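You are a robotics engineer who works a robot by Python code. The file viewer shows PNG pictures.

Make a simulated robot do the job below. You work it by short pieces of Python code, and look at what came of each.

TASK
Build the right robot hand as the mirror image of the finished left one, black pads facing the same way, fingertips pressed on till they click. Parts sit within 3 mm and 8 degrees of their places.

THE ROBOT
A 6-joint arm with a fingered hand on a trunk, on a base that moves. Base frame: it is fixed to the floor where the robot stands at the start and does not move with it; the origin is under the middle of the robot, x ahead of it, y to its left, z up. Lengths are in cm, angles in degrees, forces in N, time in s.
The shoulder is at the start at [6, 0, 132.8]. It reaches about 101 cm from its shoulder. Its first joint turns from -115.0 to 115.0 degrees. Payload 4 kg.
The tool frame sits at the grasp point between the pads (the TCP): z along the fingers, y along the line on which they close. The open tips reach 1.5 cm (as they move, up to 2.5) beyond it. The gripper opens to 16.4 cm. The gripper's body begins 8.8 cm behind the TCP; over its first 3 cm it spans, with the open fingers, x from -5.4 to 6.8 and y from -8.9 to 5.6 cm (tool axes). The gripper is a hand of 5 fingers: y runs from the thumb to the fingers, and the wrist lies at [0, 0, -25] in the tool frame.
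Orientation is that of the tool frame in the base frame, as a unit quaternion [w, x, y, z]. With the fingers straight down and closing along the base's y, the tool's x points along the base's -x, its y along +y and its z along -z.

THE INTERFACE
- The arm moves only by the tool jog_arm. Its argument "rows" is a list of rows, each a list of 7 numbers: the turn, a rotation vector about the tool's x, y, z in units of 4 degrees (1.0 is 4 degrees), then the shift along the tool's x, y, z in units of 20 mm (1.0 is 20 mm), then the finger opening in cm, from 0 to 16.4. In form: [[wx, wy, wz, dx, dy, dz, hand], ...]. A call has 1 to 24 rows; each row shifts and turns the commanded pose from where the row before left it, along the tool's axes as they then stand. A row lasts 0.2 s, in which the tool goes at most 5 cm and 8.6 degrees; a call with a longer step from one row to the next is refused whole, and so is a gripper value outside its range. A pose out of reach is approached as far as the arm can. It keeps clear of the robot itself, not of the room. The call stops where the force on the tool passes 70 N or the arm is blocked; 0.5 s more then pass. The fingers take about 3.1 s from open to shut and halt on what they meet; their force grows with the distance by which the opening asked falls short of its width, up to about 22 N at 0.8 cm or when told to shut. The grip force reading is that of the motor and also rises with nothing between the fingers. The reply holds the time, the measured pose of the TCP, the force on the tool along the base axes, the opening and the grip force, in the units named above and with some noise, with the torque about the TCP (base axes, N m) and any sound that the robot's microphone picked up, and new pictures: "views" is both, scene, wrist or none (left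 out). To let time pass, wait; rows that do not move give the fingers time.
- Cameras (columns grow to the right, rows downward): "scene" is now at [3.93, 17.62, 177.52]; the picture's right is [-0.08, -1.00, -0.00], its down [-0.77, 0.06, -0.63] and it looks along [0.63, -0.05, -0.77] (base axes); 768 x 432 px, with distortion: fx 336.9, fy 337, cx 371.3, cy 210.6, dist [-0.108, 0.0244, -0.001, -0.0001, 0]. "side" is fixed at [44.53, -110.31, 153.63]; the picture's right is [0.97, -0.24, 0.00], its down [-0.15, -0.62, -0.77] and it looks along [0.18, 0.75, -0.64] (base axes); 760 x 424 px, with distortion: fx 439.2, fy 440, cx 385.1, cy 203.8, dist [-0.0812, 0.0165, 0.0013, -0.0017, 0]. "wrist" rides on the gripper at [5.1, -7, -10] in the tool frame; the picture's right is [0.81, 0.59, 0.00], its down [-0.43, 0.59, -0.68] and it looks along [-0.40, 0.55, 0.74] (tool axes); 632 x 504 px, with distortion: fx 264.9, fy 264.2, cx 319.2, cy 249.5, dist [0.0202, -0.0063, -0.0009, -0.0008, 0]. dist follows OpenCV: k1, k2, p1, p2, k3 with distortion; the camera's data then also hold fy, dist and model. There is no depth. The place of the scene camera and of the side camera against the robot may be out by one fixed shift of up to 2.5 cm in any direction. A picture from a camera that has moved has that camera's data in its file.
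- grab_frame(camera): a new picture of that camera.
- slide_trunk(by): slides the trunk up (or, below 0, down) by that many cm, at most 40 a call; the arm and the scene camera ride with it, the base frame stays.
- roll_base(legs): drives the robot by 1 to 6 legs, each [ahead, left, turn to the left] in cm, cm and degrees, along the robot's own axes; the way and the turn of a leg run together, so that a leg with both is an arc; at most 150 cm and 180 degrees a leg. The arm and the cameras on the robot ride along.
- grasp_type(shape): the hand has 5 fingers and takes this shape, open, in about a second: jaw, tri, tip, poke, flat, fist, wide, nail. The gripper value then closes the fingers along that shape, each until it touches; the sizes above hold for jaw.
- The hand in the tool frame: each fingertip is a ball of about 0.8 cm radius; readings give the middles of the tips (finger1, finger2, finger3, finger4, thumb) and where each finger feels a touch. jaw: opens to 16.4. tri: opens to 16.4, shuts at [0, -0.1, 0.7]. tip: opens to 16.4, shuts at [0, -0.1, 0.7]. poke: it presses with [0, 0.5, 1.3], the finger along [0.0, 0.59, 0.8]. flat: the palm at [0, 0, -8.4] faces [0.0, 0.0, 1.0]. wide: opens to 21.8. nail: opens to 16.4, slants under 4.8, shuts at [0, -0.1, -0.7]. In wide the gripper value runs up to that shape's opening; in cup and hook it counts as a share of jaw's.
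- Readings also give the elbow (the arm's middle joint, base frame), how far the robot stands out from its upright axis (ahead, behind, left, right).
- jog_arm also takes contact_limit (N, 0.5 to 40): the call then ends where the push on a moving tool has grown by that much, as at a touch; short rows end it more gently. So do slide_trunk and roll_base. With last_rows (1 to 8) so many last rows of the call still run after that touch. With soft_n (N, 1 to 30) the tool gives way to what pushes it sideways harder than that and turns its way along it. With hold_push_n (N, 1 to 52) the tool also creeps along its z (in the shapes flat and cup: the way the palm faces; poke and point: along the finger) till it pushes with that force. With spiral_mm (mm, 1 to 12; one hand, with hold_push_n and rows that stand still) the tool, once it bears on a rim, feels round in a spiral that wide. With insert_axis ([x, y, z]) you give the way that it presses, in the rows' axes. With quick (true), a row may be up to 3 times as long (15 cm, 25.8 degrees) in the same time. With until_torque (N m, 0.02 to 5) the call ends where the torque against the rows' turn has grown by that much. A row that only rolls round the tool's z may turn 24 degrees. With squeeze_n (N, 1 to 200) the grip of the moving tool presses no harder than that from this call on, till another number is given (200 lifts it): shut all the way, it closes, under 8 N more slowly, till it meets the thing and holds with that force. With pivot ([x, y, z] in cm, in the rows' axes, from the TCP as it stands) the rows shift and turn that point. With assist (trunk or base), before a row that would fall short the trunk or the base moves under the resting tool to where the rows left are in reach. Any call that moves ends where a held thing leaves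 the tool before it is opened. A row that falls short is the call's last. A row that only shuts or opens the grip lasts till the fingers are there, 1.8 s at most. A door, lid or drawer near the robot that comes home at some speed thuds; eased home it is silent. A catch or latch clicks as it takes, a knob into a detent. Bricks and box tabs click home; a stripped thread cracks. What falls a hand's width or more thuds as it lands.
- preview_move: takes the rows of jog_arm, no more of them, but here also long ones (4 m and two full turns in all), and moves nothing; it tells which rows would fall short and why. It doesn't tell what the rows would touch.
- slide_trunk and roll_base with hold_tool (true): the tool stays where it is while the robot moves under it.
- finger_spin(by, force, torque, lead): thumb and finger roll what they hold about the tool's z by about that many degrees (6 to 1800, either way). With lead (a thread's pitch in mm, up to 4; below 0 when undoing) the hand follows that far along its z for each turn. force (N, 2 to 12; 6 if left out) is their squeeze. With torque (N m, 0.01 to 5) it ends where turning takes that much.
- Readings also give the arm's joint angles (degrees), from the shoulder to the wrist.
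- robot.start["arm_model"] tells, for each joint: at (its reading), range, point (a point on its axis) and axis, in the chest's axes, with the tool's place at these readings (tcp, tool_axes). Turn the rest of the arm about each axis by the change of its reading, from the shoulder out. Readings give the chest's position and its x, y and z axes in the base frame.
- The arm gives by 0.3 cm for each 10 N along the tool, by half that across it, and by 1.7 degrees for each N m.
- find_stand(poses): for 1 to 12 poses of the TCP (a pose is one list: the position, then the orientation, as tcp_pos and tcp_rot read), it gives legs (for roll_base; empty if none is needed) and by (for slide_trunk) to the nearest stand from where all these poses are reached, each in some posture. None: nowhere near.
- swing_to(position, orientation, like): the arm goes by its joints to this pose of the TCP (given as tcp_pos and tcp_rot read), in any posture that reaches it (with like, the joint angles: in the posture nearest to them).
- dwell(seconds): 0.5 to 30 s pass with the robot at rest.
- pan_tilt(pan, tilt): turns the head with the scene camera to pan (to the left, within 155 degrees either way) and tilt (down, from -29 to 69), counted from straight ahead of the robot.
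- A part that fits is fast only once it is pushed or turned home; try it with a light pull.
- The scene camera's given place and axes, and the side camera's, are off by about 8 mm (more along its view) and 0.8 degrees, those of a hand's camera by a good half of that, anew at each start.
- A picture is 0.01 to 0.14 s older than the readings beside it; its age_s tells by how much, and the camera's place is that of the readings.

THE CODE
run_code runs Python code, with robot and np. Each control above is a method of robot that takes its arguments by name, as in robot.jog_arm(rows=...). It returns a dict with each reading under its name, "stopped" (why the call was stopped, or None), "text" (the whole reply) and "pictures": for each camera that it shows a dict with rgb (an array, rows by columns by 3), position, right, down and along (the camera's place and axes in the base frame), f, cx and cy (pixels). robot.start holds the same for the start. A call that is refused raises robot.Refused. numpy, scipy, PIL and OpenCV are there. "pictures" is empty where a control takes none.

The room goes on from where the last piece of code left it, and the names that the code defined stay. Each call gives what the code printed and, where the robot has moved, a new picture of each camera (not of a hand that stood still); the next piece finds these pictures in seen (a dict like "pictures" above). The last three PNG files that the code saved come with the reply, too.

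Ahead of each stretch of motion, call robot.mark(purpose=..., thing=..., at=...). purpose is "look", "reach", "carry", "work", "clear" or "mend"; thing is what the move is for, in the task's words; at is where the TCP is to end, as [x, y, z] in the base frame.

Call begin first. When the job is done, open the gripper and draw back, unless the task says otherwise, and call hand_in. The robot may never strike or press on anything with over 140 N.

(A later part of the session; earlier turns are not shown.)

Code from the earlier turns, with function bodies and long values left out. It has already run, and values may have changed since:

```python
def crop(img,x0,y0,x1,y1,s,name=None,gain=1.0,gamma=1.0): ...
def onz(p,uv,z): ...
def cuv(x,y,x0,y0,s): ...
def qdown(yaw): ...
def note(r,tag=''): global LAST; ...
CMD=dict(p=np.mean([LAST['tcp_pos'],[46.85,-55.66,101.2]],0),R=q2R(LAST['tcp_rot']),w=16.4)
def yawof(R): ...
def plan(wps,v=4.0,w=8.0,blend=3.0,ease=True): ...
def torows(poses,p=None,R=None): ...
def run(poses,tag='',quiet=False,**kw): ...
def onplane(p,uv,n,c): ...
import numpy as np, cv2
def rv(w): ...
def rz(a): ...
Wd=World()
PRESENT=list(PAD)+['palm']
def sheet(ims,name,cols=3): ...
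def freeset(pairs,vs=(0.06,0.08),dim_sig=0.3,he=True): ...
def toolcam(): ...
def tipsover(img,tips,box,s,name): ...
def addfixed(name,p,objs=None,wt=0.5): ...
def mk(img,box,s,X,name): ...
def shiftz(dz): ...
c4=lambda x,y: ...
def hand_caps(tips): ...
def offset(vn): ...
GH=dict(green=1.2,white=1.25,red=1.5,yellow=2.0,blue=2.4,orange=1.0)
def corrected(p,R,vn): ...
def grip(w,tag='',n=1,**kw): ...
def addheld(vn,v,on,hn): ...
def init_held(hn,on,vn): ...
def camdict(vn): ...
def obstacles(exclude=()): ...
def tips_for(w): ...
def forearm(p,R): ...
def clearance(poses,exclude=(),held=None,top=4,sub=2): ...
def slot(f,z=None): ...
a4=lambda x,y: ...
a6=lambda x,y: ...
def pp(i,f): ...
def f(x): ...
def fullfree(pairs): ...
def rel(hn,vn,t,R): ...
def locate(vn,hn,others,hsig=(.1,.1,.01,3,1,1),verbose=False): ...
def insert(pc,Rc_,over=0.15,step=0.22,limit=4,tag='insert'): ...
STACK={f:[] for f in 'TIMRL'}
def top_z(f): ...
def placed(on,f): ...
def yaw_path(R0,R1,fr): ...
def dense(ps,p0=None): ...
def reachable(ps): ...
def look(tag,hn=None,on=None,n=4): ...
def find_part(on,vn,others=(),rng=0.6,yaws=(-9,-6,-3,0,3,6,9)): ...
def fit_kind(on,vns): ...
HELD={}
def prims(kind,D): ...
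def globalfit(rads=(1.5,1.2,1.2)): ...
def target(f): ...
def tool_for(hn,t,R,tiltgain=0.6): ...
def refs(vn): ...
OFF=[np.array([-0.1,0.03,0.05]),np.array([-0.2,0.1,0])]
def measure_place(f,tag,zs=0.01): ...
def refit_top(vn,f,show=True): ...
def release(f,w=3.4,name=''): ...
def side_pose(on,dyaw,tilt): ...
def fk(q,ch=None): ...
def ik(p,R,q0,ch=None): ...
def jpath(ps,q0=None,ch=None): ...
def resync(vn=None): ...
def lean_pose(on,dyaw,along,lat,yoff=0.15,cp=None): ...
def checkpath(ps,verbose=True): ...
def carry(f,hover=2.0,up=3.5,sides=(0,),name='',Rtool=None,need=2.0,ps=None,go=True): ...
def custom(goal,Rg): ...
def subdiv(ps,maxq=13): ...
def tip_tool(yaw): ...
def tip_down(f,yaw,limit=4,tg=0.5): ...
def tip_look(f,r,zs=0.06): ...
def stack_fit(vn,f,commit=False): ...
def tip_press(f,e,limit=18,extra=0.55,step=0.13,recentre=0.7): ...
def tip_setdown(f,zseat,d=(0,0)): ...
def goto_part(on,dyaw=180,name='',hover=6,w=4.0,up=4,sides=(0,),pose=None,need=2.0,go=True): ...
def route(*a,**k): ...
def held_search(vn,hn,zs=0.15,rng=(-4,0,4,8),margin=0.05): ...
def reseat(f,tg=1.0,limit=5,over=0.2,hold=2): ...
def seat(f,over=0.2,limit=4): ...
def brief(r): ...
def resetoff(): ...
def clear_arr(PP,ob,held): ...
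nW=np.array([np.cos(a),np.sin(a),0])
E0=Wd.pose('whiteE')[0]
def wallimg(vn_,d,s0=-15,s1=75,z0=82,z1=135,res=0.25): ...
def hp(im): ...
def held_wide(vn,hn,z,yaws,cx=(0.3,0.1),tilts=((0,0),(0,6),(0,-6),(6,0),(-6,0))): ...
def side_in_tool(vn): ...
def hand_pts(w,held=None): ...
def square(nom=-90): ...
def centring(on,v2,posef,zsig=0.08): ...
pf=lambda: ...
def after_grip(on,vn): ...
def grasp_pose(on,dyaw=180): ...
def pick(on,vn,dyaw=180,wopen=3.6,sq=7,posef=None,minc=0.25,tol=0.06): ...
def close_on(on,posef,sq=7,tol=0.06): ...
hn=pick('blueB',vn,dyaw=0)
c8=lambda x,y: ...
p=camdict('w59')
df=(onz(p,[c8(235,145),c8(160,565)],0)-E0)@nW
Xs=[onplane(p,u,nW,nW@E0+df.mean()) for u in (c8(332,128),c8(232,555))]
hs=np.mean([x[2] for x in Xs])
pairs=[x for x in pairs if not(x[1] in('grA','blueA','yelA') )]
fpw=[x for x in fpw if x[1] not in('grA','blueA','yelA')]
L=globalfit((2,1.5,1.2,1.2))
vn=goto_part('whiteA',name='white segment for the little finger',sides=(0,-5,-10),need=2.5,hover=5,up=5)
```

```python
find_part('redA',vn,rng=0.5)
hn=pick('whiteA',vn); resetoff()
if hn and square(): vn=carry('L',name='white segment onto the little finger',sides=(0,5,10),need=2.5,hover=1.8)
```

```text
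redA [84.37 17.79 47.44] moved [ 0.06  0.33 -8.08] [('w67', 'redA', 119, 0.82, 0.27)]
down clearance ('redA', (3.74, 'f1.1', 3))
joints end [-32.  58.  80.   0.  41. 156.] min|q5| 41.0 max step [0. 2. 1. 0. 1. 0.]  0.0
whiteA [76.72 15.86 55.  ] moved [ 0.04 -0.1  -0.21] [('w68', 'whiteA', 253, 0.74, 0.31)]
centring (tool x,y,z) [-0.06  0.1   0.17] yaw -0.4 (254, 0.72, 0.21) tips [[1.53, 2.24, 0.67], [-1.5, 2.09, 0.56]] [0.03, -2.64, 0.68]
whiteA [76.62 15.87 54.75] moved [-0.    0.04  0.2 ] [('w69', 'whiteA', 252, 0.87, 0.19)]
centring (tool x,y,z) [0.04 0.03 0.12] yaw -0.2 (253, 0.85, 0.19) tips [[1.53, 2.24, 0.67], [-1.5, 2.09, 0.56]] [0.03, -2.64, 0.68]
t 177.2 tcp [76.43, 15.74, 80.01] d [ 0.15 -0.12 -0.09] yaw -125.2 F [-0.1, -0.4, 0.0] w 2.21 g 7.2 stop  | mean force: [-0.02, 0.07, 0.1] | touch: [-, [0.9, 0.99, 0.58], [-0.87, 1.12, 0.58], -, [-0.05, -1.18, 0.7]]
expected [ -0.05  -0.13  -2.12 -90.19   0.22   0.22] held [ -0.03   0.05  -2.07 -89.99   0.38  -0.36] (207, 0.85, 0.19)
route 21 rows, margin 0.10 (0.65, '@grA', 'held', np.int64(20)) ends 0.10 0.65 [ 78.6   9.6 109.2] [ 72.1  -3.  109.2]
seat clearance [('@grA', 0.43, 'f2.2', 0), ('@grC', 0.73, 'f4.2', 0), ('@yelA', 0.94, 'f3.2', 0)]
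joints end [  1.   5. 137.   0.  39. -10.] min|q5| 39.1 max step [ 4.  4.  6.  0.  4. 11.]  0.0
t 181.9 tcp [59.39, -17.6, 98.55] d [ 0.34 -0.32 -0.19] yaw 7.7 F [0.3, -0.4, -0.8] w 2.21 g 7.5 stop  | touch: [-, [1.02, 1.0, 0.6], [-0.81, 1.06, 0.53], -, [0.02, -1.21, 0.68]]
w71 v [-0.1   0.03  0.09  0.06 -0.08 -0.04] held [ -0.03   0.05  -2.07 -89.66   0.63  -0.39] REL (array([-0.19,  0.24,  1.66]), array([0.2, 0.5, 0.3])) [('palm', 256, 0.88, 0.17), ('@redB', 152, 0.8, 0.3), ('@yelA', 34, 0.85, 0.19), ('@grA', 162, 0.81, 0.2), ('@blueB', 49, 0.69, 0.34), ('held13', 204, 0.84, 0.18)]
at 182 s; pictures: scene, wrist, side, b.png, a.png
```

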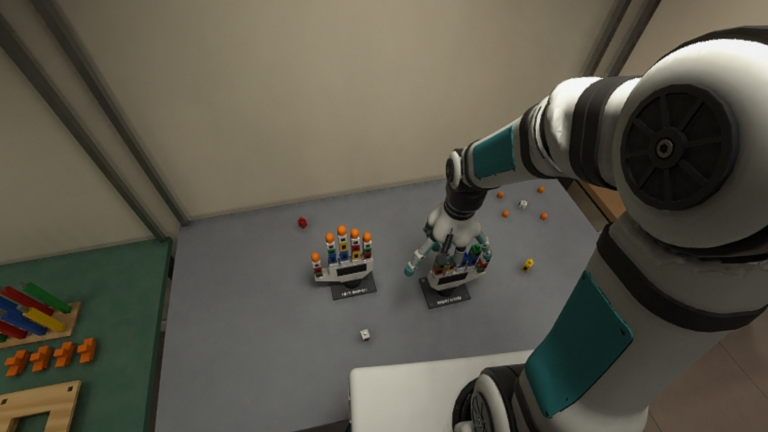

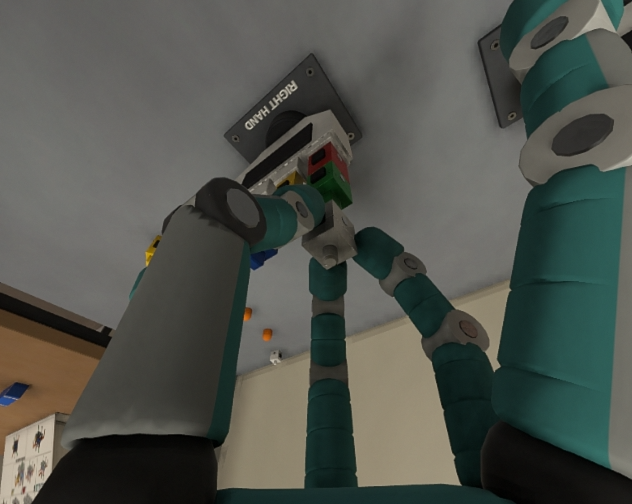

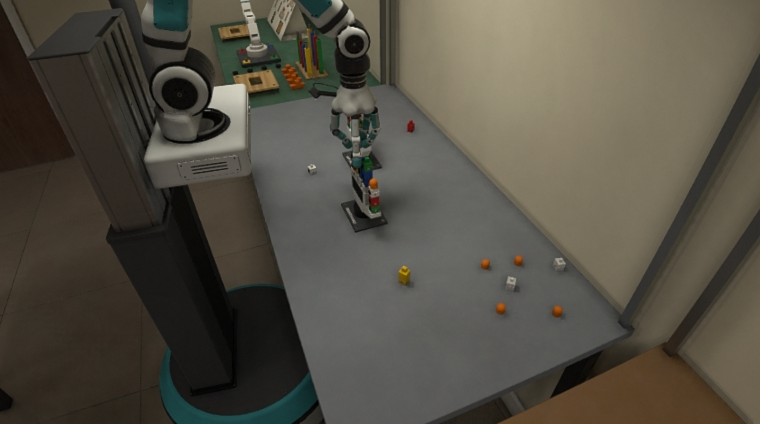

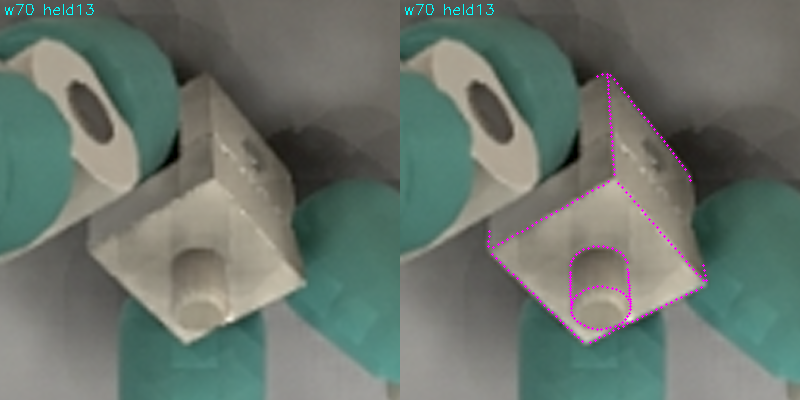

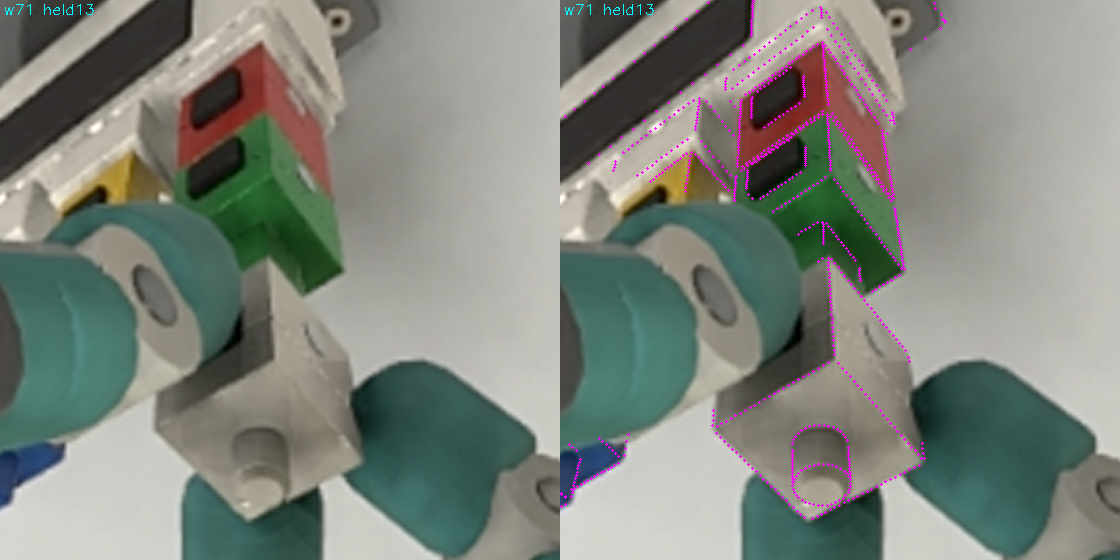

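```python
e=seat('L')
print(e)
print(STACK)
```

```text
w72 v [ 0.02  0.04 -0.01  0.05 -0.08 -0.06] held [ -0.04   0.05  -2.07 -89.64   0.5   -0.34] REL (array([ 0.07, -0.06,  1.56]), array([ 0.2, -0.1,  0.3])) [('palm', 243, 0.91, 0.17), ('@redB', 152, 0.76, 0.3), ('@yelA', 29, 0.83, 0.31), ('@grA', 122, 0.88, 0.19), ('@blueB', 57, 0.79, 0.24), ('held13', 204, 0.86, 0.18)]
t 185.0 tcp [59.06, -17.32, 97.0] d [ 0.15 -0.2   0.26] yaw 7.2 F [-0.3, 0.5, 2.5] w 2.21 g 6.9 stop stopped in row 9: the force on the tool chang | touch: [-, [1.03, 1.09, 0.53], [-0.71, 1.1, 0.66], -, [0.0, -1.19, 0.64]]
w73 v [-0.06 -0.03  0.08 -0.01 -0.06 -0.08] held [ -0.03   0.07  -2.05 -89.33   1.11  -0.59] REL (array([ 0.11, -0.06,  0.06]), array([-0. ,  0.5,  0. ])) [('palm', 221, 0.91, 0.2), ('@redB', 148, 0.72, 0.3), ('@yelA', 65, 0.65, 0.31), ('@grA', 67, 0.78, 0.18), ('@blueB', 54, 0.76, 0.32), ('held13', 203, 0.9, 0.08)]
(array([ 0.11, -0.06,  0.06]), array([-0. ,  0.5,  0. ]))
{'T': ['@grB', '@redC', '@whiteC', '@orA'], 'I': ['@blueA', '@grC'], 'M': ['@blueB'], 'R': ['@yelA'], 'L': ['@redB', '@grA']}
at 185 s; pictures: scene, wrist, side, a.png
```

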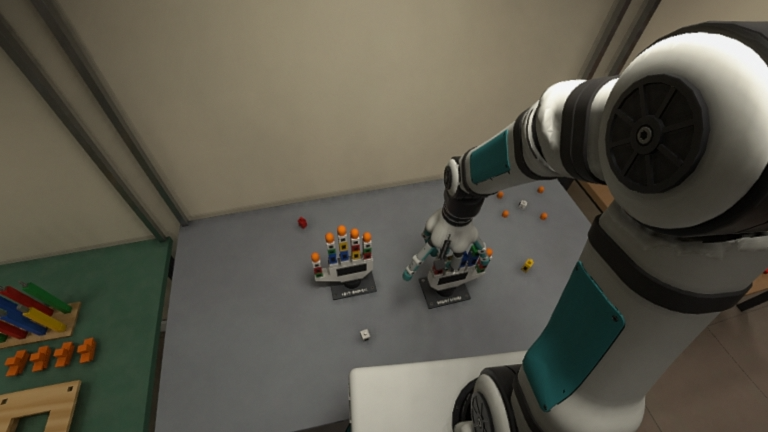

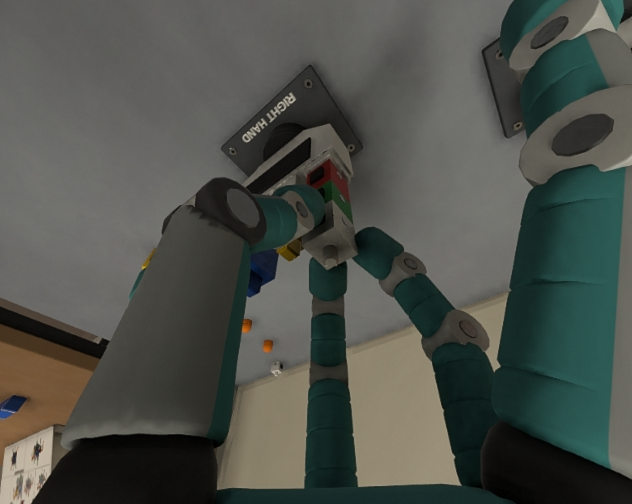

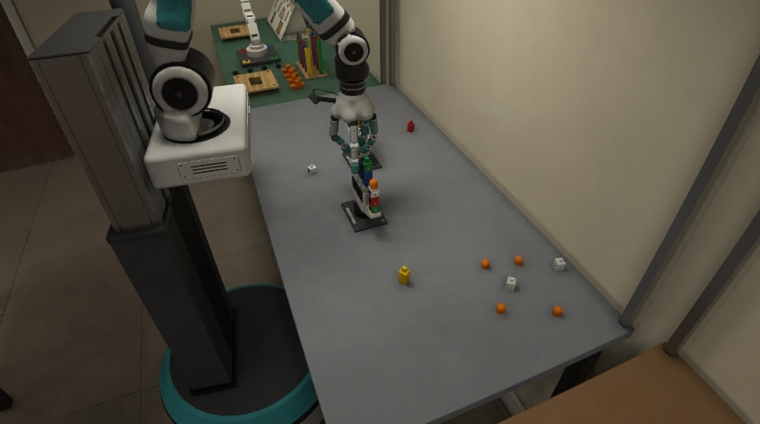

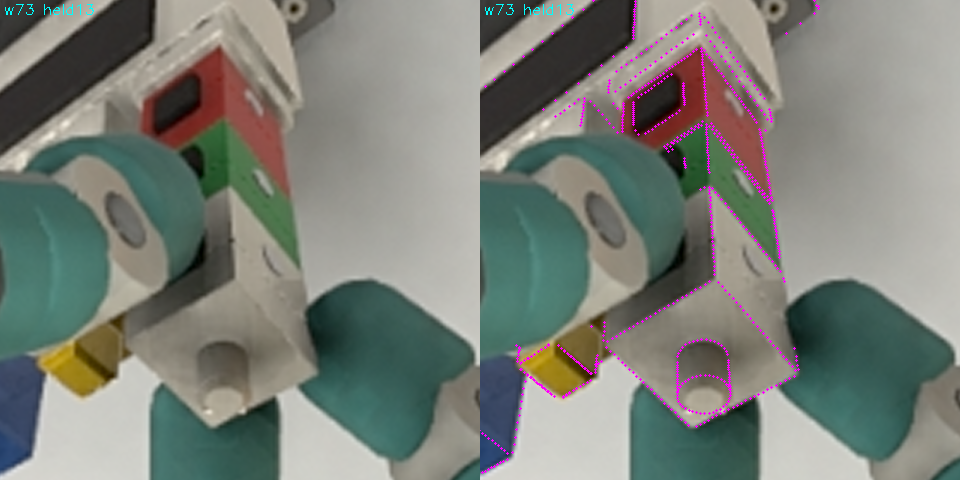

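```python
if abs(e[0][2])<0.22: release('L',name='white segment on the little finger')
print(STACK, CMD)
import inspect
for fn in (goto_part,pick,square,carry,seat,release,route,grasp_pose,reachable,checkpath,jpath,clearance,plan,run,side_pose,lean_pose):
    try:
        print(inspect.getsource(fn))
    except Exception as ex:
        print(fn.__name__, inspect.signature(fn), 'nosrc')
```

```text
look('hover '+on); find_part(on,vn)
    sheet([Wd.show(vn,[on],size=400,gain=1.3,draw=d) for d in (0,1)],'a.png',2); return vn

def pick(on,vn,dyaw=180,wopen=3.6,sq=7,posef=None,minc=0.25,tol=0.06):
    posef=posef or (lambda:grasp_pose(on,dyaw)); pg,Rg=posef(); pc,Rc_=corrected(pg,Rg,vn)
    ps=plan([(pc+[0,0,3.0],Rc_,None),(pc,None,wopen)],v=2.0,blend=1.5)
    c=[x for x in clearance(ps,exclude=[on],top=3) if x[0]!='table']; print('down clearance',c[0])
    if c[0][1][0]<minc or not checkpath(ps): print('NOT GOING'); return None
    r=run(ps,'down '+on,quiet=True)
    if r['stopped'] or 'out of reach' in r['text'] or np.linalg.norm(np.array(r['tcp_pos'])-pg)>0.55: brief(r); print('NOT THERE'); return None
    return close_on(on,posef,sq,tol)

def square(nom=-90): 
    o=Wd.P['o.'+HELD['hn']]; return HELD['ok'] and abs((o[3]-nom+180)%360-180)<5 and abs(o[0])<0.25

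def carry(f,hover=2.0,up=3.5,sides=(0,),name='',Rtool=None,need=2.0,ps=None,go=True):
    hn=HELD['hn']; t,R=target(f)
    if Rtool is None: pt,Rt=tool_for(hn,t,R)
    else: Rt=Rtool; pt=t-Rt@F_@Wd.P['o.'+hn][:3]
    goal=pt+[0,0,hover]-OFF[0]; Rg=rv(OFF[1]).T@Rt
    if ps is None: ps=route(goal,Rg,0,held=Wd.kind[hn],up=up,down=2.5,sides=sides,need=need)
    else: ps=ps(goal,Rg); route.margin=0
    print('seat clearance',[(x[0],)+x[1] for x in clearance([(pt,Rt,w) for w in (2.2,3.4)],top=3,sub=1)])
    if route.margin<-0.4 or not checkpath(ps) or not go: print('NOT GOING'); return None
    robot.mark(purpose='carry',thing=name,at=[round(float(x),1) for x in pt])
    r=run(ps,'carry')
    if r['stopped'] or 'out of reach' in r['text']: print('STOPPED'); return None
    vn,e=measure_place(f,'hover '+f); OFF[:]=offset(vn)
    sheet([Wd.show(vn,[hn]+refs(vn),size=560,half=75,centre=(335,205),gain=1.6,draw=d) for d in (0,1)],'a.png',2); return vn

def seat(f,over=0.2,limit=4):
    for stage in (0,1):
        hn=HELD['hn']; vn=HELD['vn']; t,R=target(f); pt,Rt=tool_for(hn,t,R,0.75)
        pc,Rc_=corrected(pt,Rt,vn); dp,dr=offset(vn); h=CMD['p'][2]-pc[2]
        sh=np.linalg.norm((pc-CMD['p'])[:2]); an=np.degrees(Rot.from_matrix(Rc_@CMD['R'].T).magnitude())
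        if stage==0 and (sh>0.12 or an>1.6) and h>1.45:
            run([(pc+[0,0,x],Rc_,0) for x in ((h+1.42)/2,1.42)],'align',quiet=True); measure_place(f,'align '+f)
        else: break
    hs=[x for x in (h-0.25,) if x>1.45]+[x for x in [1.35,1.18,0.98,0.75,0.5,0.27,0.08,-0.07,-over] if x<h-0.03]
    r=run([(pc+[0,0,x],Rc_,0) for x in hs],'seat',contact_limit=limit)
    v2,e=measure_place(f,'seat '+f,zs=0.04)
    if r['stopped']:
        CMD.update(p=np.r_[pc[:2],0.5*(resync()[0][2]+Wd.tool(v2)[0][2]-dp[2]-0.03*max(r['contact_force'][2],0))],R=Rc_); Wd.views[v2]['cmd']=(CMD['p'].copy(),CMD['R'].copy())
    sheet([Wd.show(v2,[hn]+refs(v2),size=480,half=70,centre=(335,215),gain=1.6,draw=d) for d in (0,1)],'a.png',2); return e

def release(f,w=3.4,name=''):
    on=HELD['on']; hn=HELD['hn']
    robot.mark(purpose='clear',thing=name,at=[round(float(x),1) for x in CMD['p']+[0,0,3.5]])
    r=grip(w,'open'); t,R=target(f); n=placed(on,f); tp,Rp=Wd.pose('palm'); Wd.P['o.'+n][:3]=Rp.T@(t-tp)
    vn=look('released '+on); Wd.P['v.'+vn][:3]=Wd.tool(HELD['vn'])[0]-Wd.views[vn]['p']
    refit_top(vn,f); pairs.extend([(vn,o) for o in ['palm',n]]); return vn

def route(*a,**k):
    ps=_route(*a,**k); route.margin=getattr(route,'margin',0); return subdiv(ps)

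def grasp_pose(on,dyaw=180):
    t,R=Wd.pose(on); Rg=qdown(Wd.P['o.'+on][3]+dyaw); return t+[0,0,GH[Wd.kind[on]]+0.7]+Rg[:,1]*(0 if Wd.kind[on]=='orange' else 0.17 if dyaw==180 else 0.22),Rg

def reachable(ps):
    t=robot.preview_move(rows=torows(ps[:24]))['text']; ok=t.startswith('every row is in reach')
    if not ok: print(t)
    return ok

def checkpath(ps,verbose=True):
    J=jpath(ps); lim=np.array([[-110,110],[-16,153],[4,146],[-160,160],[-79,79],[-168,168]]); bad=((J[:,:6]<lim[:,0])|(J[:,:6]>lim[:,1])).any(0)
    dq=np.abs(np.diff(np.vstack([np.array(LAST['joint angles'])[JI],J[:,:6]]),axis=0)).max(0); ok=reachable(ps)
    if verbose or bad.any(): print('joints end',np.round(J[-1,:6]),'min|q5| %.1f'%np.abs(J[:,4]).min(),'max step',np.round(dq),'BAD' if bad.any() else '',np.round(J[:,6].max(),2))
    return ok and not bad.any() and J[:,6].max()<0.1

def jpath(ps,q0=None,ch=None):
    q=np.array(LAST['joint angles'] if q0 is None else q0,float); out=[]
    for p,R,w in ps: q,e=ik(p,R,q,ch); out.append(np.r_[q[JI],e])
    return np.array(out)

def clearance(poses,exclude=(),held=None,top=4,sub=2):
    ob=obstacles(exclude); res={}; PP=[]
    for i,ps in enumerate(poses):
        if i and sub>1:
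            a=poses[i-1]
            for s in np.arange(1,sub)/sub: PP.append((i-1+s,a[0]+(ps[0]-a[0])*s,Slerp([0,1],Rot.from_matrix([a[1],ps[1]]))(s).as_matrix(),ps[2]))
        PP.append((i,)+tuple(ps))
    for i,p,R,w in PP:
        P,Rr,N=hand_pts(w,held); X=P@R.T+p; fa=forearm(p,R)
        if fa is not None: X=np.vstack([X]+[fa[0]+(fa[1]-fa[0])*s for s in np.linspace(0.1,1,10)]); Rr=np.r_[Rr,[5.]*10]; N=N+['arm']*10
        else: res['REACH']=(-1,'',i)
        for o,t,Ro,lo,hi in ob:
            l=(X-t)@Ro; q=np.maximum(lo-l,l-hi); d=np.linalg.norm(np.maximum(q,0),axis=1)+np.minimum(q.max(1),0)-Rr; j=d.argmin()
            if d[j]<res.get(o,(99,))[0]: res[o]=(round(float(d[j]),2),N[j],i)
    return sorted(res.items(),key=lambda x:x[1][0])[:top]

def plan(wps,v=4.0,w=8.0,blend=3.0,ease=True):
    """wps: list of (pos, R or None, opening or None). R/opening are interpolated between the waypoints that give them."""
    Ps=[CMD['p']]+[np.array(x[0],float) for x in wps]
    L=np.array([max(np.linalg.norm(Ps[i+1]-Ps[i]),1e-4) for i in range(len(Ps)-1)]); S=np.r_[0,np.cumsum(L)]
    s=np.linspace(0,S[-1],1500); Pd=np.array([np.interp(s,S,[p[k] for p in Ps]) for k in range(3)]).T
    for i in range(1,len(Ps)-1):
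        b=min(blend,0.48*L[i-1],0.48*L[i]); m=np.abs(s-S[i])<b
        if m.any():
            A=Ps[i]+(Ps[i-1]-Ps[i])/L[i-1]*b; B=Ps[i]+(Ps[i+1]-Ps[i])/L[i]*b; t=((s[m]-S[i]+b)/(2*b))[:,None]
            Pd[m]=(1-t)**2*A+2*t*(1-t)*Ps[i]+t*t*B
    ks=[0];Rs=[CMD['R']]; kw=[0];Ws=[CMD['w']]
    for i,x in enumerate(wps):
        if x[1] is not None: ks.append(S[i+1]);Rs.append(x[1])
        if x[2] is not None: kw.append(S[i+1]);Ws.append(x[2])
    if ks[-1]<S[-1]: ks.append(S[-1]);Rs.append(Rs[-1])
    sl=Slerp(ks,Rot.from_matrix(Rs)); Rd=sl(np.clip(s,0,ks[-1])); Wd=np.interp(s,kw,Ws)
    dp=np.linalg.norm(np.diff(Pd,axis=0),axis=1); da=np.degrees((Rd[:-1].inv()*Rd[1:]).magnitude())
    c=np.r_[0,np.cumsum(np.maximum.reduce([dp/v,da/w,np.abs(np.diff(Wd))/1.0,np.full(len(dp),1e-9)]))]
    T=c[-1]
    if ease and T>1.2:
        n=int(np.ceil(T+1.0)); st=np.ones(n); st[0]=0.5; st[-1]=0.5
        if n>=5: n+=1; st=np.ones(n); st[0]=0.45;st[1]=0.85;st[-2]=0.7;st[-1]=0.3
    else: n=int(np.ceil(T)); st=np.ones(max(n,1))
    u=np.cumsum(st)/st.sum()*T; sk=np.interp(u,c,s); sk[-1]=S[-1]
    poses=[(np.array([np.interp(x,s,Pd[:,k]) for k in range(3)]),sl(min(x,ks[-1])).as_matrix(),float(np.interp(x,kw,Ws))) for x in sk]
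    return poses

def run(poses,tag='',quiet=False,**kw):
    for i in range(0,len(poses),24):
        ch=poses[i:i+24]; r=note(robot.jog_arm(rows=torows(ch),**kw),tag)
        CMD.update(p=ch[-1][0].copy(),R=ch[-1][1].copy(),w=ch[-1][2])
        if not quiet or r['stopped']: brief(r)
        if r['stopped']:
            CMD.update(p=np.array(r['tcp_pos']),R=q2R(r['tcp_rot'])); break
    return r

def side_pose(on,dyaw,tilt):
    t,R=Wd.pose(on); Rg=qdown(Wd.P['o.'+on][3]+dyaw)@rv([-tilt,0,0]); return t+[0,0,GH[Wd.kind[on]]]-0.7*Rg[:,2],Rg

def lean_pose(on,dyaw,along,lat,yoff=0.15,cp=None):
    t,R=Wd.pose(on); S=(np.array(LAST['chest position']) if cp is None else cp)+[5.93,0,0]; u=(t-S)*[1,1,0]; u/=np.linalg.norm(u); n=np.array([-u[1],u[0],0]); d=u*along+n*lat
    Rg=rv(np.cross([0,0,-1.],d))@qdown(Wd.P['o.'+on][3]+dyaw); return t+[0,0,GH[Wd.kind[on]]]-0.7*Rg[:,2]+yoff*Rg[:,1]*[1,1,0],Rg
at 187 s; pictures: scene, wrist, side, b.png
```

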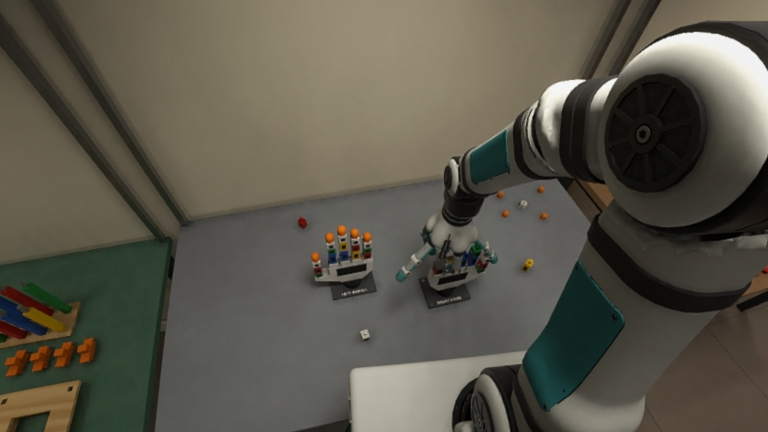

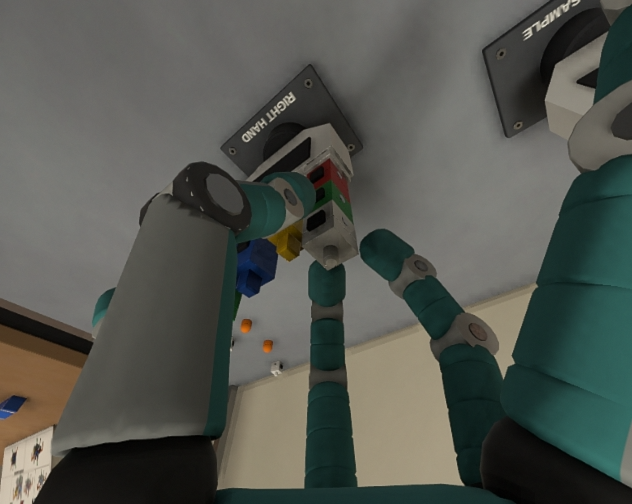

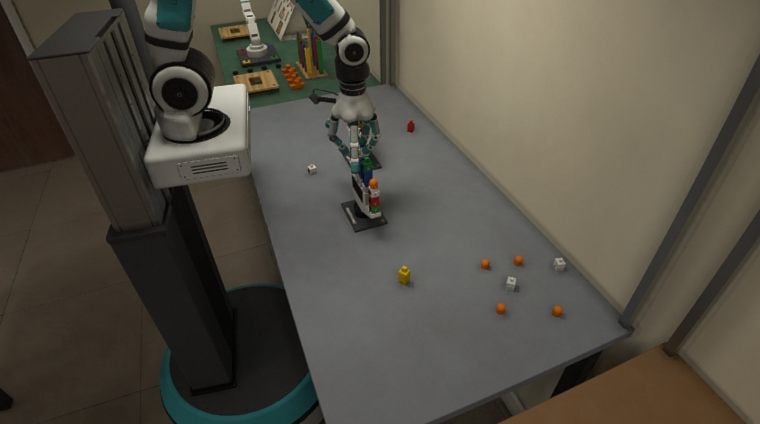

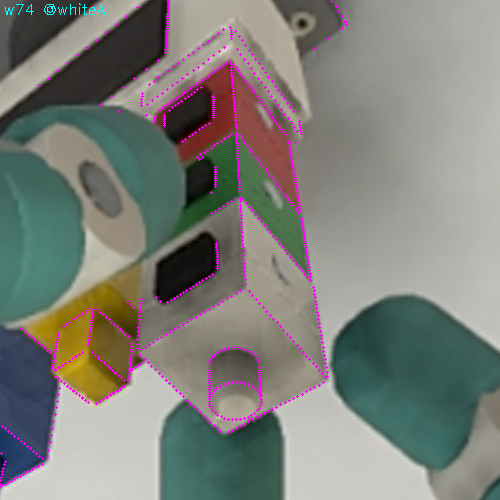

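```python
print(STACK); print(CMD['p'],yawof(CMD['R']),CMD['w'],LAST['joint angles'])
print(PRESENT)
```

```text
{'T': ['@grB', '@redC', '@whiteC', '@orA'], 'I': ['@blueA', '@grC'], 'M': ['@blueB'], 'R': ['@yelA'], 'L': ['@redB', '@grA', '@whiteA']}
[ 58.91279567 -17.12259346  96.90681027] 7.3530700140605525 3.4 [1.0, 7.4, 0.0, 136.7, 0.9, 36.5, -9.0]
['yelB', 'redA', 'whiteB', 'whiteD', 'whiteE', 'orB', 'orC', 'orD', 'orE', 'palm', '@grB', '@redC', '@whiteC', '@blueA', '@orA', '@redB', '@yelA', '@grC', '@grA', '@blueB', '@whiteA']
at 187 s; pictures: none, as the robot has not moved
```

```python
for dy in (0,180):
    pg,Rg=grasp_pose('redA',dy); print(dy,np.round(pg,2),yawof(Rg),clearance([(pg,Rg,3.6)],exclude=['redA'],top=4,sub=1), np.round(jpath([(pg,Rg,3.6)]),1))
t,R=target('R')
for gh in (1.6,1.9,2.1):
  for yw in (8.09,-171.91):
    Rt=qdown(yw); pt=t+[0,0,gh+0.7]+Rt[:,1]*0.05
    print(gh,yw,[clearance([(pt,Rt,w)],top=3,sub=1) for w in (2.2,3.0,3.3)])
```

```text
0 [84.51 17.95 80.24] 47.44050360051359 [('table', (0.78, 'f2.2', 0)), ('wall', (3.71, 'f3.0', 0)), ('left', (8.18, 'arm', 0)), ('@whiteA', (26.39, 'arm', 0))] [[-30.   71.2  54.3   0.1  54.4 -17.6   0. ]]
180 [84.25 17.66 80.24] -132.55949639948642 [('wall', (-0.62, 'cam', 0)), ('table', (0.78, 'f2.2', 0)), ('left', (8.29, 'arm', 0)), ('@whiteA', (26.5, 'arm', 0))] [[-29.9  70.5  55.8   0.1  53.7 162.3   0. ]]
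1.6 8.09 [[('@whiteA', (0.17, 'f2.2', 0)), ('@blueB', (0.25, 'f3.2', 0)), ('@yelA', (0.58, 'f3.2', 0))], [('@whiteA', (0.25, 'f2.2', 0)), ('@blueB', (0.33, 'f3.2', 0)), ('@grA', (0.73, 'f2.2', 0))], [('@whiteA', (0.32, 'f2.2', 0)), ('@blueB', (0.39, 'f3.2', 0)), ('@grA', (0.78, 'f2.2', 0))]]
1.6 -171.91 [[('@whiteA', (0.17, 'f3.2', 0)), ('@blueB', (0.26, 'f2.2', 0)), ('@yelA', (0.58, 'f3.2', 0))], [('@whiteA', (0.25, 'f3.2', 0)), ('@blueB', (0.35, 'f2.2', 0)), ('@grA', (0.77, 'f3.2', 0))], [('@whiteA', (0.32, 'f3.2', 0)), ('@blueB', (0.41, 'f2.2', 0)), ('@grA', (0.81, 'f3.2', 0))]]
1.9 8.09 [[('@whiteA', (0.17, 'f2.2', 0)), ('@blueB', (0.41, 'f3.2', 0)), ('@yelA', (0.71, 'f3.2', 0))], [('@whiteA', (0.26, 'f2.2', 0)), ('@blueB', (0.47, 'f3.2', 0)), ('@grA', (0.94, 'f2.2', 0))], [('@whiteA', (0.32, 'f2.2', 0)), ('@blueB', (0.53, 'f3.2', 0)), ('@grA', (0.99, 'f2.2', 0))]]
1.9 -171.91 [[('@whiteA', (0.17, 'f3.2', 0)), ('@blueB', (0.42, 'f2.2', 0)), ('@yelA', (0.71, 'f3.2', 0))], [('@whiteA', (0.25, 'f3.2', 0)), ('@blueB', (0.49, 'f2.2', 0)), ('@grA', (0.98, 'f3.2', 0))], [('@whiteA', (0.32, 'f3.2', 0)), ('@blueB', (0.55, 'f2.2', 0)), ('@grA', (1.03, 'f3.2', 0))]]
2.1 8.09 [[('@whiteA', (0.17, 'f2.2', 0)), ('@blueB', (0.54, 'f3.2', 0)), ('@yelA', (0.82, 'f3.2', 0))], [('@whiteA', (0.26, 'f2.2', 0)), ('@blueB', (0.6, 'f3.2', 0)), ('@grA', (0.99, 'f2.2', 0))], [('@whiteA', (0.32, 'f2.2', 0)), ('@blueB', (0.65, 'f3.2', 0)), ('@grA', (1.04, 'f2.2', 0))]]
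2.1 -171.91 [[('@whiteA', (0.17, 'f3.2', 0)), ('@blueB', (0.55, 'f2.2', 0)), ('@yelA', (0.82, 'f3.2', 0))], [('@whiteA', (0.25, 'f3.2', 0)), ('@blueB', (0.62, 'f2.2', 0)), ('@grA', (1.03, 'f3.2', 0))], [('@whiteA', (0.32, 'f3.2', 0)), ('@blueB', (0.67, 'f2.2', 0)), ('@grA', (1.08, 'f3.2', 0))]]
at 187 s; pictures: none, as the robot has not moved
```

```python
GH['red']=1.85
resetoff()
vn=goto_part('redA',dyaw=0,name='red segment for the ring finger',sides=(0,5,-5),need=2.5,hover=5,up=4)
```

```text
route 17 rows, margin 0.03 (2.53, 'left', 'f1.2', np.int64(6)) ends 0.22 2.85 [ 62.  -12.9 105.4] [ 71.7   0.4 105.4]
joints end [-30.  65.  57.   0.  57. -18.] min|q5| 39.0 max step [4. 7. 9. 0. 5. 2.]  0.0
t 190.4 tcp [84.7, 17.88, 85.56] d [ 0.19 -0.07  0.07] yaw 47.3 F [-0.1, -0.2, -0.2] w 3.78 g 0.1 stop  | 
redA [84.36 17.74 47.01] moved [-0.   -0.05 -0.43] [('w75', 'redA', 206, 0.76, 0.28)]
at 190 s; pictures: scene, wrist, side, a.png
```

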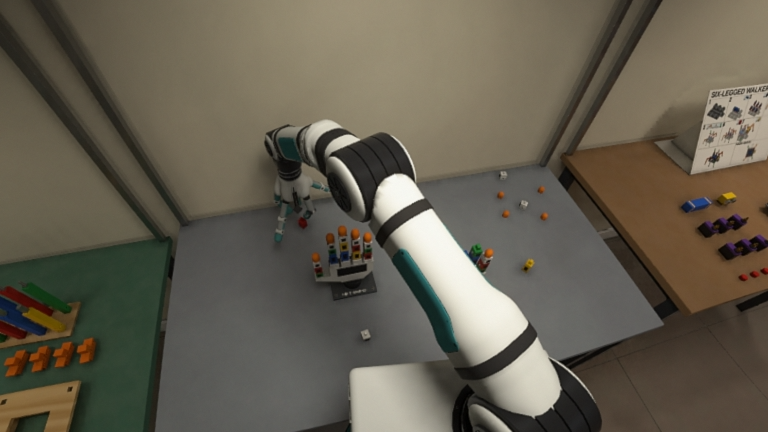

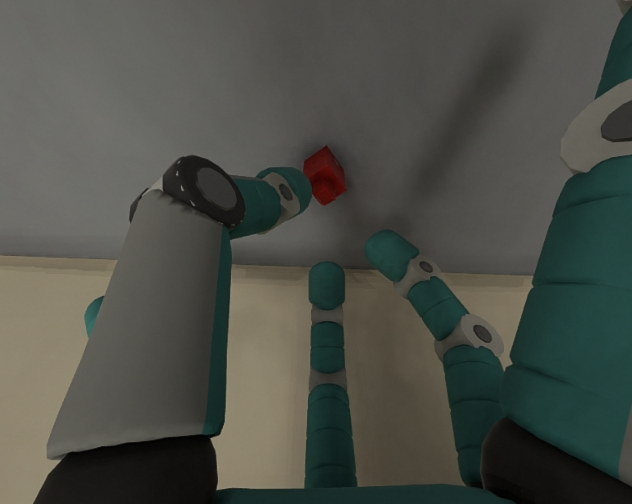

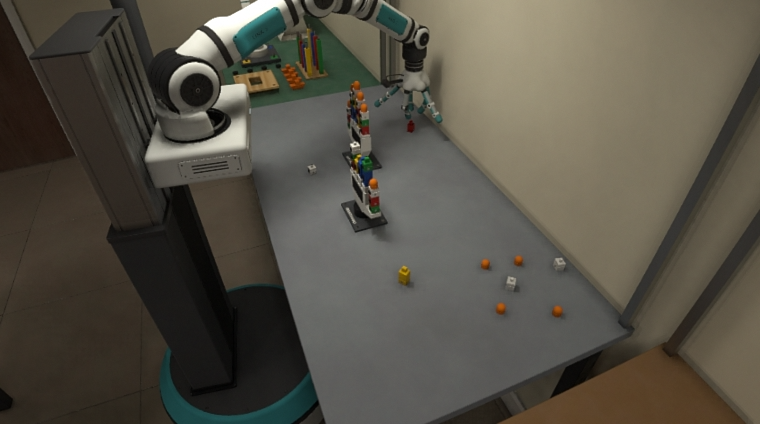

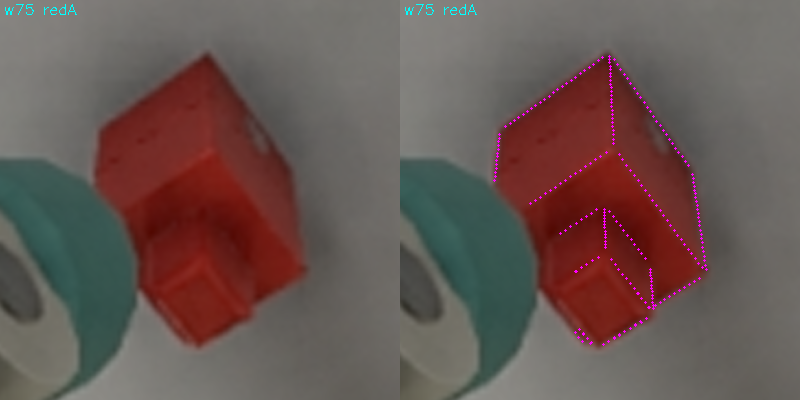

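```python
hn=pick('redA',vn,dyaw=0); resetoff()
print(hn, square(90) if hn else None, HELD['ok'])
```

```text
down clearance ('wall', (3.72, 'f3.0', 0))
joints end [-30.  70.  56.   0.  54. -17.] min|q5| 53.8 max step [0. 2. 1. 0. 1. 0.]  0.0
redA [84.36 17.68 47.23] moved [ 0.   -0.06  0.23] [('w76', 'redA', 270, 0.84, 0.31)]
centring (tool x,y,z) [-0.01  0.08 -0.01] yaw 0.0 (270, 0.82, 0.31) tips [[1.62, 2.09, 0.69], [-1.56, 2.16, 0.6]] [0.03, -2.68, 0.67]
t 193.7 tcp [84.43, 17.85, 80.39] d [ 0.14 -0.05 -0.04] yaw 47.3 F [0.4, -0.2, -0.4] w 1.92 g 6.6 stop  | mean force: [-0.08, 0.15, 0.24] | touch: [-, [0.82, 1.01, 0.7], [-0.87, 0.96, 0.59], -, [0.04, -1.04, 0.66]]
expected [ 0.01 -0.13 -2.54 90.    0.2   0.08] held [ 0.04  0.   -2.52 91.16 -0.93  0.4 ] (242, 0.79, 0.28)
held14 True True
at 194 s; pictures: scene, wrist, side, b.png
```

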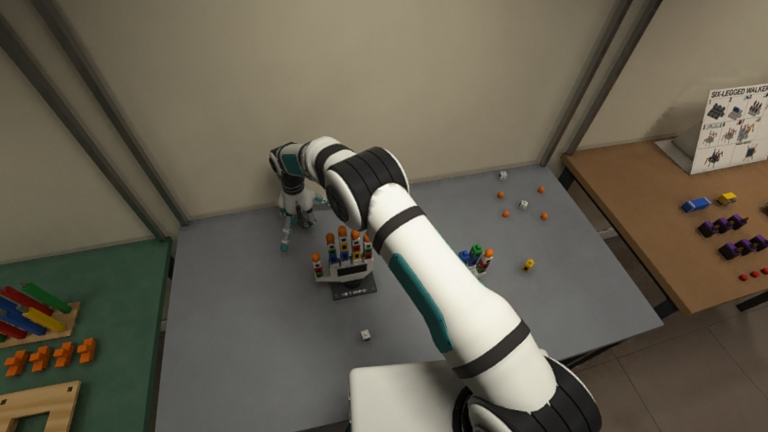

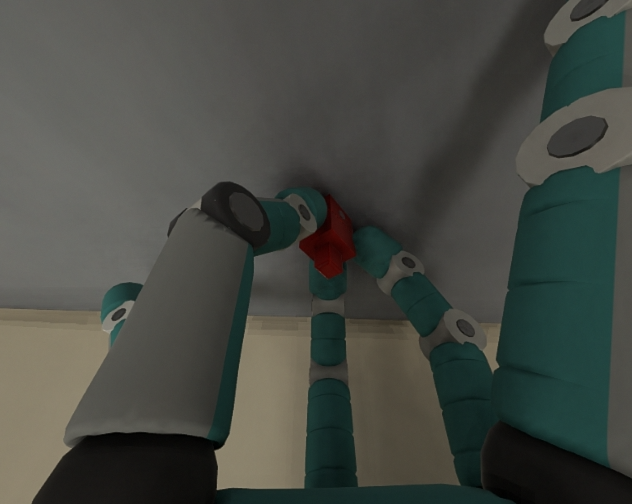

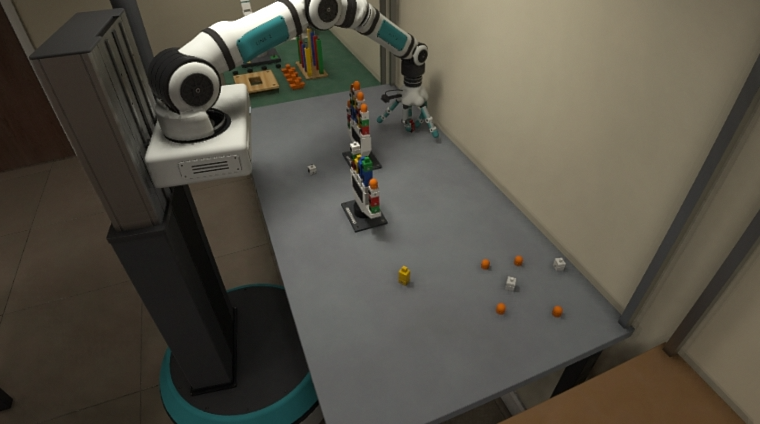

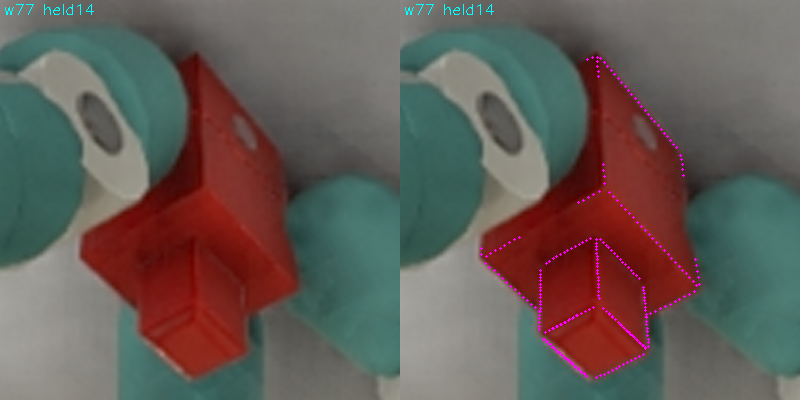

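```python
t,R=target('R'); pt,Rt=tool_for(HELD['hn'],t,R); print(np.round(pt,2),yawof(Rt),Wd.P['o.@yelA'])
goal=pt+[0,0,1.8]-OFF[0]; Rg=rv(OFF[1]).T@Rt
ps=route(goal,Rg,0,held='red',up=3.5,down=2.5,sides=(0,5,-5,10,-10),need=2.5)
J=jpath(ps); print(len(ps)); print(np.round(np.c_[[p[0] for p in ps],[yawof(p[1]) for p in ps],J],1))
print(robot.start['arm_model'])
rows=torows(ps[1::2] if len(ps)%2==0 else ps[::2]); print(robot.preview_move(rows=rows)['text'])
```

```text
[ 59.46 -20.    96.98] -171.77170548235063 [ 0.0059512  -1.40626039 12.97241423  1.85570665 -0.06593155  0.10291374]
route 31 rows, margin 0.10 (0.54, '@whiteA', 'f3.2', np.int64(30)) ends -0.11 0.54 [ 76.   -3.8 105.7] [ 66.6 -18.2 105.7]
31
[[  84.3   17.9   82.2   47.2  -29.9   68.2   57.     0.2   54.6  -17.4    0. ]
 [  84.    17.2   84.5   43.7  -29.5   64.6   60.3    0.2   54.9  -14.4    0. ]
 [  83.5   15.9   86.    35.9  -28.7   61.1   64.7    0.2   54.    -7.3    0. ]
 [  83.    14.5   87.4   28.   -27.9   57.7   68.9    0.2   53.3   -0.3    0. ]
 [  82.4   13.    88.8   20.1  -27.    54.5   72.6    0.2   52.7    6.7    0. ]
 [  81.9   11.6   90.2   12.3  -26.1   51.5   76.1    0.3   52.4   13.6    0. ]
 [  81.4   10.2   91.6    4.4  -25.2   48.5   79.2    0.3   52.2   20.5    0. ]
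 [  80.8    8.8   93.1   -3.5  -24.2   45.6   82.1    0.3   52.2   27.4    0. ]
 [  80.3    7.4   94.5  -11.3  -23.2   42.8   84.8    0.3   52.3   34.2    0. ]
 [  79.8    6.    95.9  -19.2  -22.1   40.1   87.3    0.3   52.6   41.     0. ]
 [  79.2    4.6   97.3  -27.   -21.    37.4   89.5    0.3   53.1   47.8    0. ]
 [  78.7    3.1   98.8  -34.9  -19.9   34.8   91.6    0.4   53.6   54.5    0. ]
 [  78.1    1.7  100.2  -42.8  -18.8   32.2   93.5    0.4   54.3   61.2    0. ]
 [  77.6    0.3  101.6  -50.6  -17.6   29.8   95.2    0.4   55.1   67.9    0. ]
 [  77.1   -1.1  103.   -58.5  -16.3   27.3   96.7    0.4   56.    74.5    0. ]
 [  76.5   -2.6  104.2  -66.4  -15.    25.    98.4    0.4   56.7   81.     0. ]
 [  75.7   -4.1  105.1  -74.2  -13.6   22.7  100.4    0.5   57.    87.5    0. ]
 [  74.8   -5.7  105.6  -82.1  -12.1   20.5  102.8    0.5   56.8   93.9    0. ]
 [  73.7   -7.4  105.7  -89.9  -10.5   18.5  105.5    0.5   56.1  100.1    0. ]
 [  72.5   -9.2  105.7  -97.8   -8.7   16.5  108.3    0.5   55.3  106.2    0. ]
 [  71.4  -10.9  105.7 -105.7   -6.9   14.6  111.     0.5   54.6  112.2    0. ]
 [  70.3  -12.6  105.7 -113.5   -4.9   12.7  113.4    0.5   54.   118.1    0. ]
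 [  69.1  -14.4  105.7 -121.4   -2.8   11.   115.8    0.5   53.5  123.8    0. ]
 [  67.9  -16.   105.7 -129.3   -0.7    9.3  118.1    0.5   52.9  129.6    0. ]
 [  66.6  -17.3  105.3 -137.1    1.     7.8  120.6    0.5   51.9  135.7    0. ]
 [  65.2  -18.3  104.7 -145.     2.5    6.3  123.5    0.5   50.5  142.1    0. ]
 [  63.5  -19.   103.8 -152.8    3.5    4.9  126.7    0.5   48.7  148.9    0. ]
 [  61.8  -19.4  102.7 -160.7    4.3    3.7  130.1    0.6   46.6  155.9    0. ]
 [  60.1  -19.9  101.6 -168.6    5.2    2.6  133.3    0.6   44.4  162.9    0. ]
 [  59.4  -20.    99.9 -171.7    5.6    3.9  135.1    0.6   41.3  165.5    0. ]
 [  59.4  -20.    98.7 -171.7    5.6    5.5  135.5    0.6   39.4  165.5    0. ]]
{'at': [59.34, 21.3, 0.0, 119.88, -0.01, 38.83, -149.33], 'range': [[-112.0, 112.0], [-18.0, 155.0], [0.0, 0.0], [2.0, 147.0], [-164.0, 164.0], [-81.0, 81.0], [-172.0, 172.0]], 'point': [[5.94, 0.07, -9.96], [5.93, 0.07, 0.04], [7.89, -3.23, 9.9], [14.3, -14.05, 31.5], [19.99, -23.64, 23.87], [28.79, -38.48, 2.47], [28.79, -38.48, -4.53]], 'axis': [[0.0005, -0.0006, -1.0], [0.8602, 0.51, 0.0002], [0.0, 0.0, 0.0], [0.8602, 0.51, 0.0002], [0.3201, -0.5397, -0.7786], [0.8601, 0.5101, 0.0001], [0.0004, -0.0005, -1.0]], 'slides': [False, False, False, False, False, False, False], 'tcp': [28.8, -38.49, -22.53], 'tool_axes': [[-1.0, 0.0, -0.0004], [0.0, 1.0, -0.0005], [0.0004, -0.0005, -1.0]]}
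every row is in reach
fingertips at the last pose, as now bent (base frame): [[64.4, -29.9, 98.8], [58.2, -21.5, 98.0], [57.9, -19.3, 98.2], [61.4, -9.4, 99.1], [61.1, -19.9, 98.0]]
at 194 s; pictures: scene, wrist, side
```

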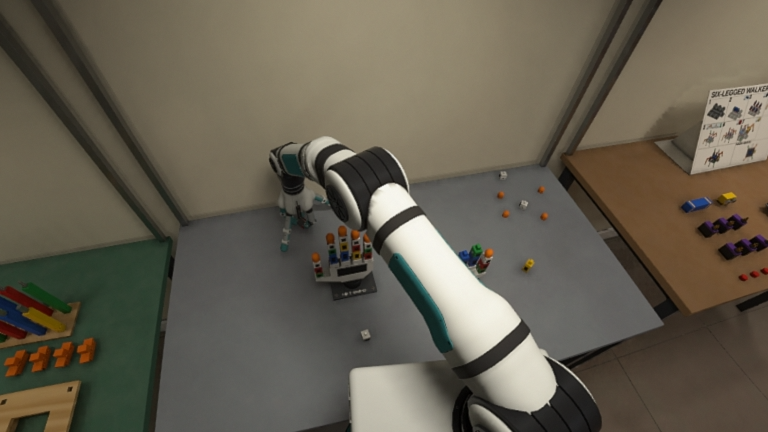

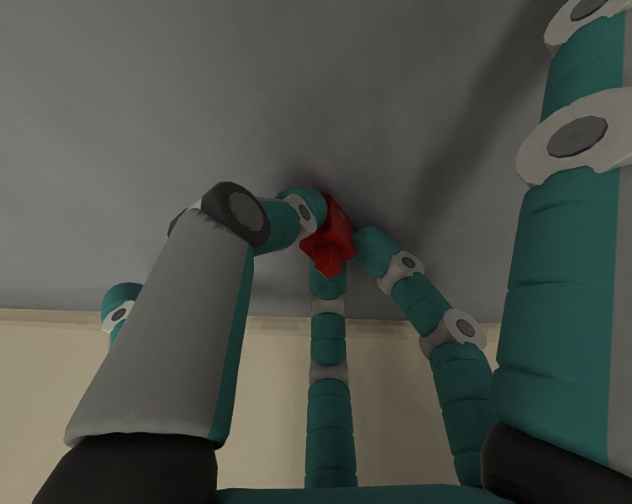

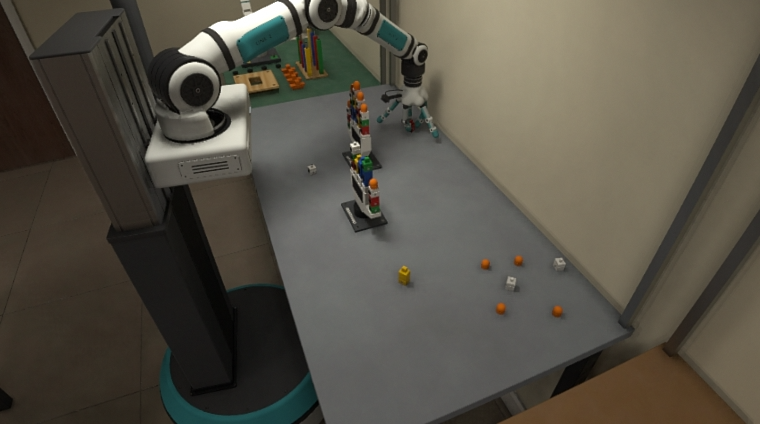

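```python
vn=carry('R',name='red segment onto the ring finger',ps=lambda g,Rg:ps,hover=1.8)
print(LAST['joint angles'])
```

```text
seat clearance [('@whiteA', 0.17, 'f3.2', 0), ('@blueB', 0.3, 'f2.2', 0), ('@yelA', 0.6, 'f3.2', 0)]
joints end [  6.   6. 135.   1.  39. 166.] min|q5| 39.4 max step [2. 4. 4. 0. 3. 7.]  0.0
t 199.2 tcp [67.93, -16.15, 105.71] d [-0.02 -0.13  0.05] yaw -129.4 F [0.3, 0.2, -0.2] w 1.86 g 7.2 stop  | touch: [-, [0.71, 0.98, 0.73], [-0.79, 1.09, 0.69], -, [-0.02, -0.98, 0.72]]
t 201.0 tcp [59.4, -20.18, 98.84] d [-0.03 -0.15  0.11] yaw -171.5 F [-0.4, -0.9, 0.0] w 1.83 g 6.7 stop  | touch: [-, [0.69, 1.07, 0.7], [-0.77, 1.1, 0.64], -, [0.12, -1.04, 0.7]]
w78 v [ 0.09 -0.01  0.07  0.1  -0.07 -0.03] held [ 0.08 -0.07 -2.52 89.85 -0.07 -0.08] REL (array([-0.09,  0.17,  1.86]), array([-0.5, -0.4, -1.1])) [('palm', 274, 0.93, 0.19), ('@grB', 46, 0.7, 0.21), ('@redC', 92, 0.78, 0.29), ('@whiteC', 79, 0.97, 0.3), ('@blueA', 72, 0.79, 0.17), ('@orA', 42, 0.79, 0.41), ('@redB', 40, 0.53, 0.57), ('@yelA', 125, 0.66, 0.44), ('@grC', 296, 0.76, 0.28), ('@blueB', 244, 0.79, 0.31), ('@whiteA', 80, 0.78, 0.2), ('held14', 220, 0.74, 0.3)]
[5.5, 5.3, 0.0, 135.4, 0.5, 39.7, 165.6]
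at 201 s; pictures: scene, wrist, side, a.png
```

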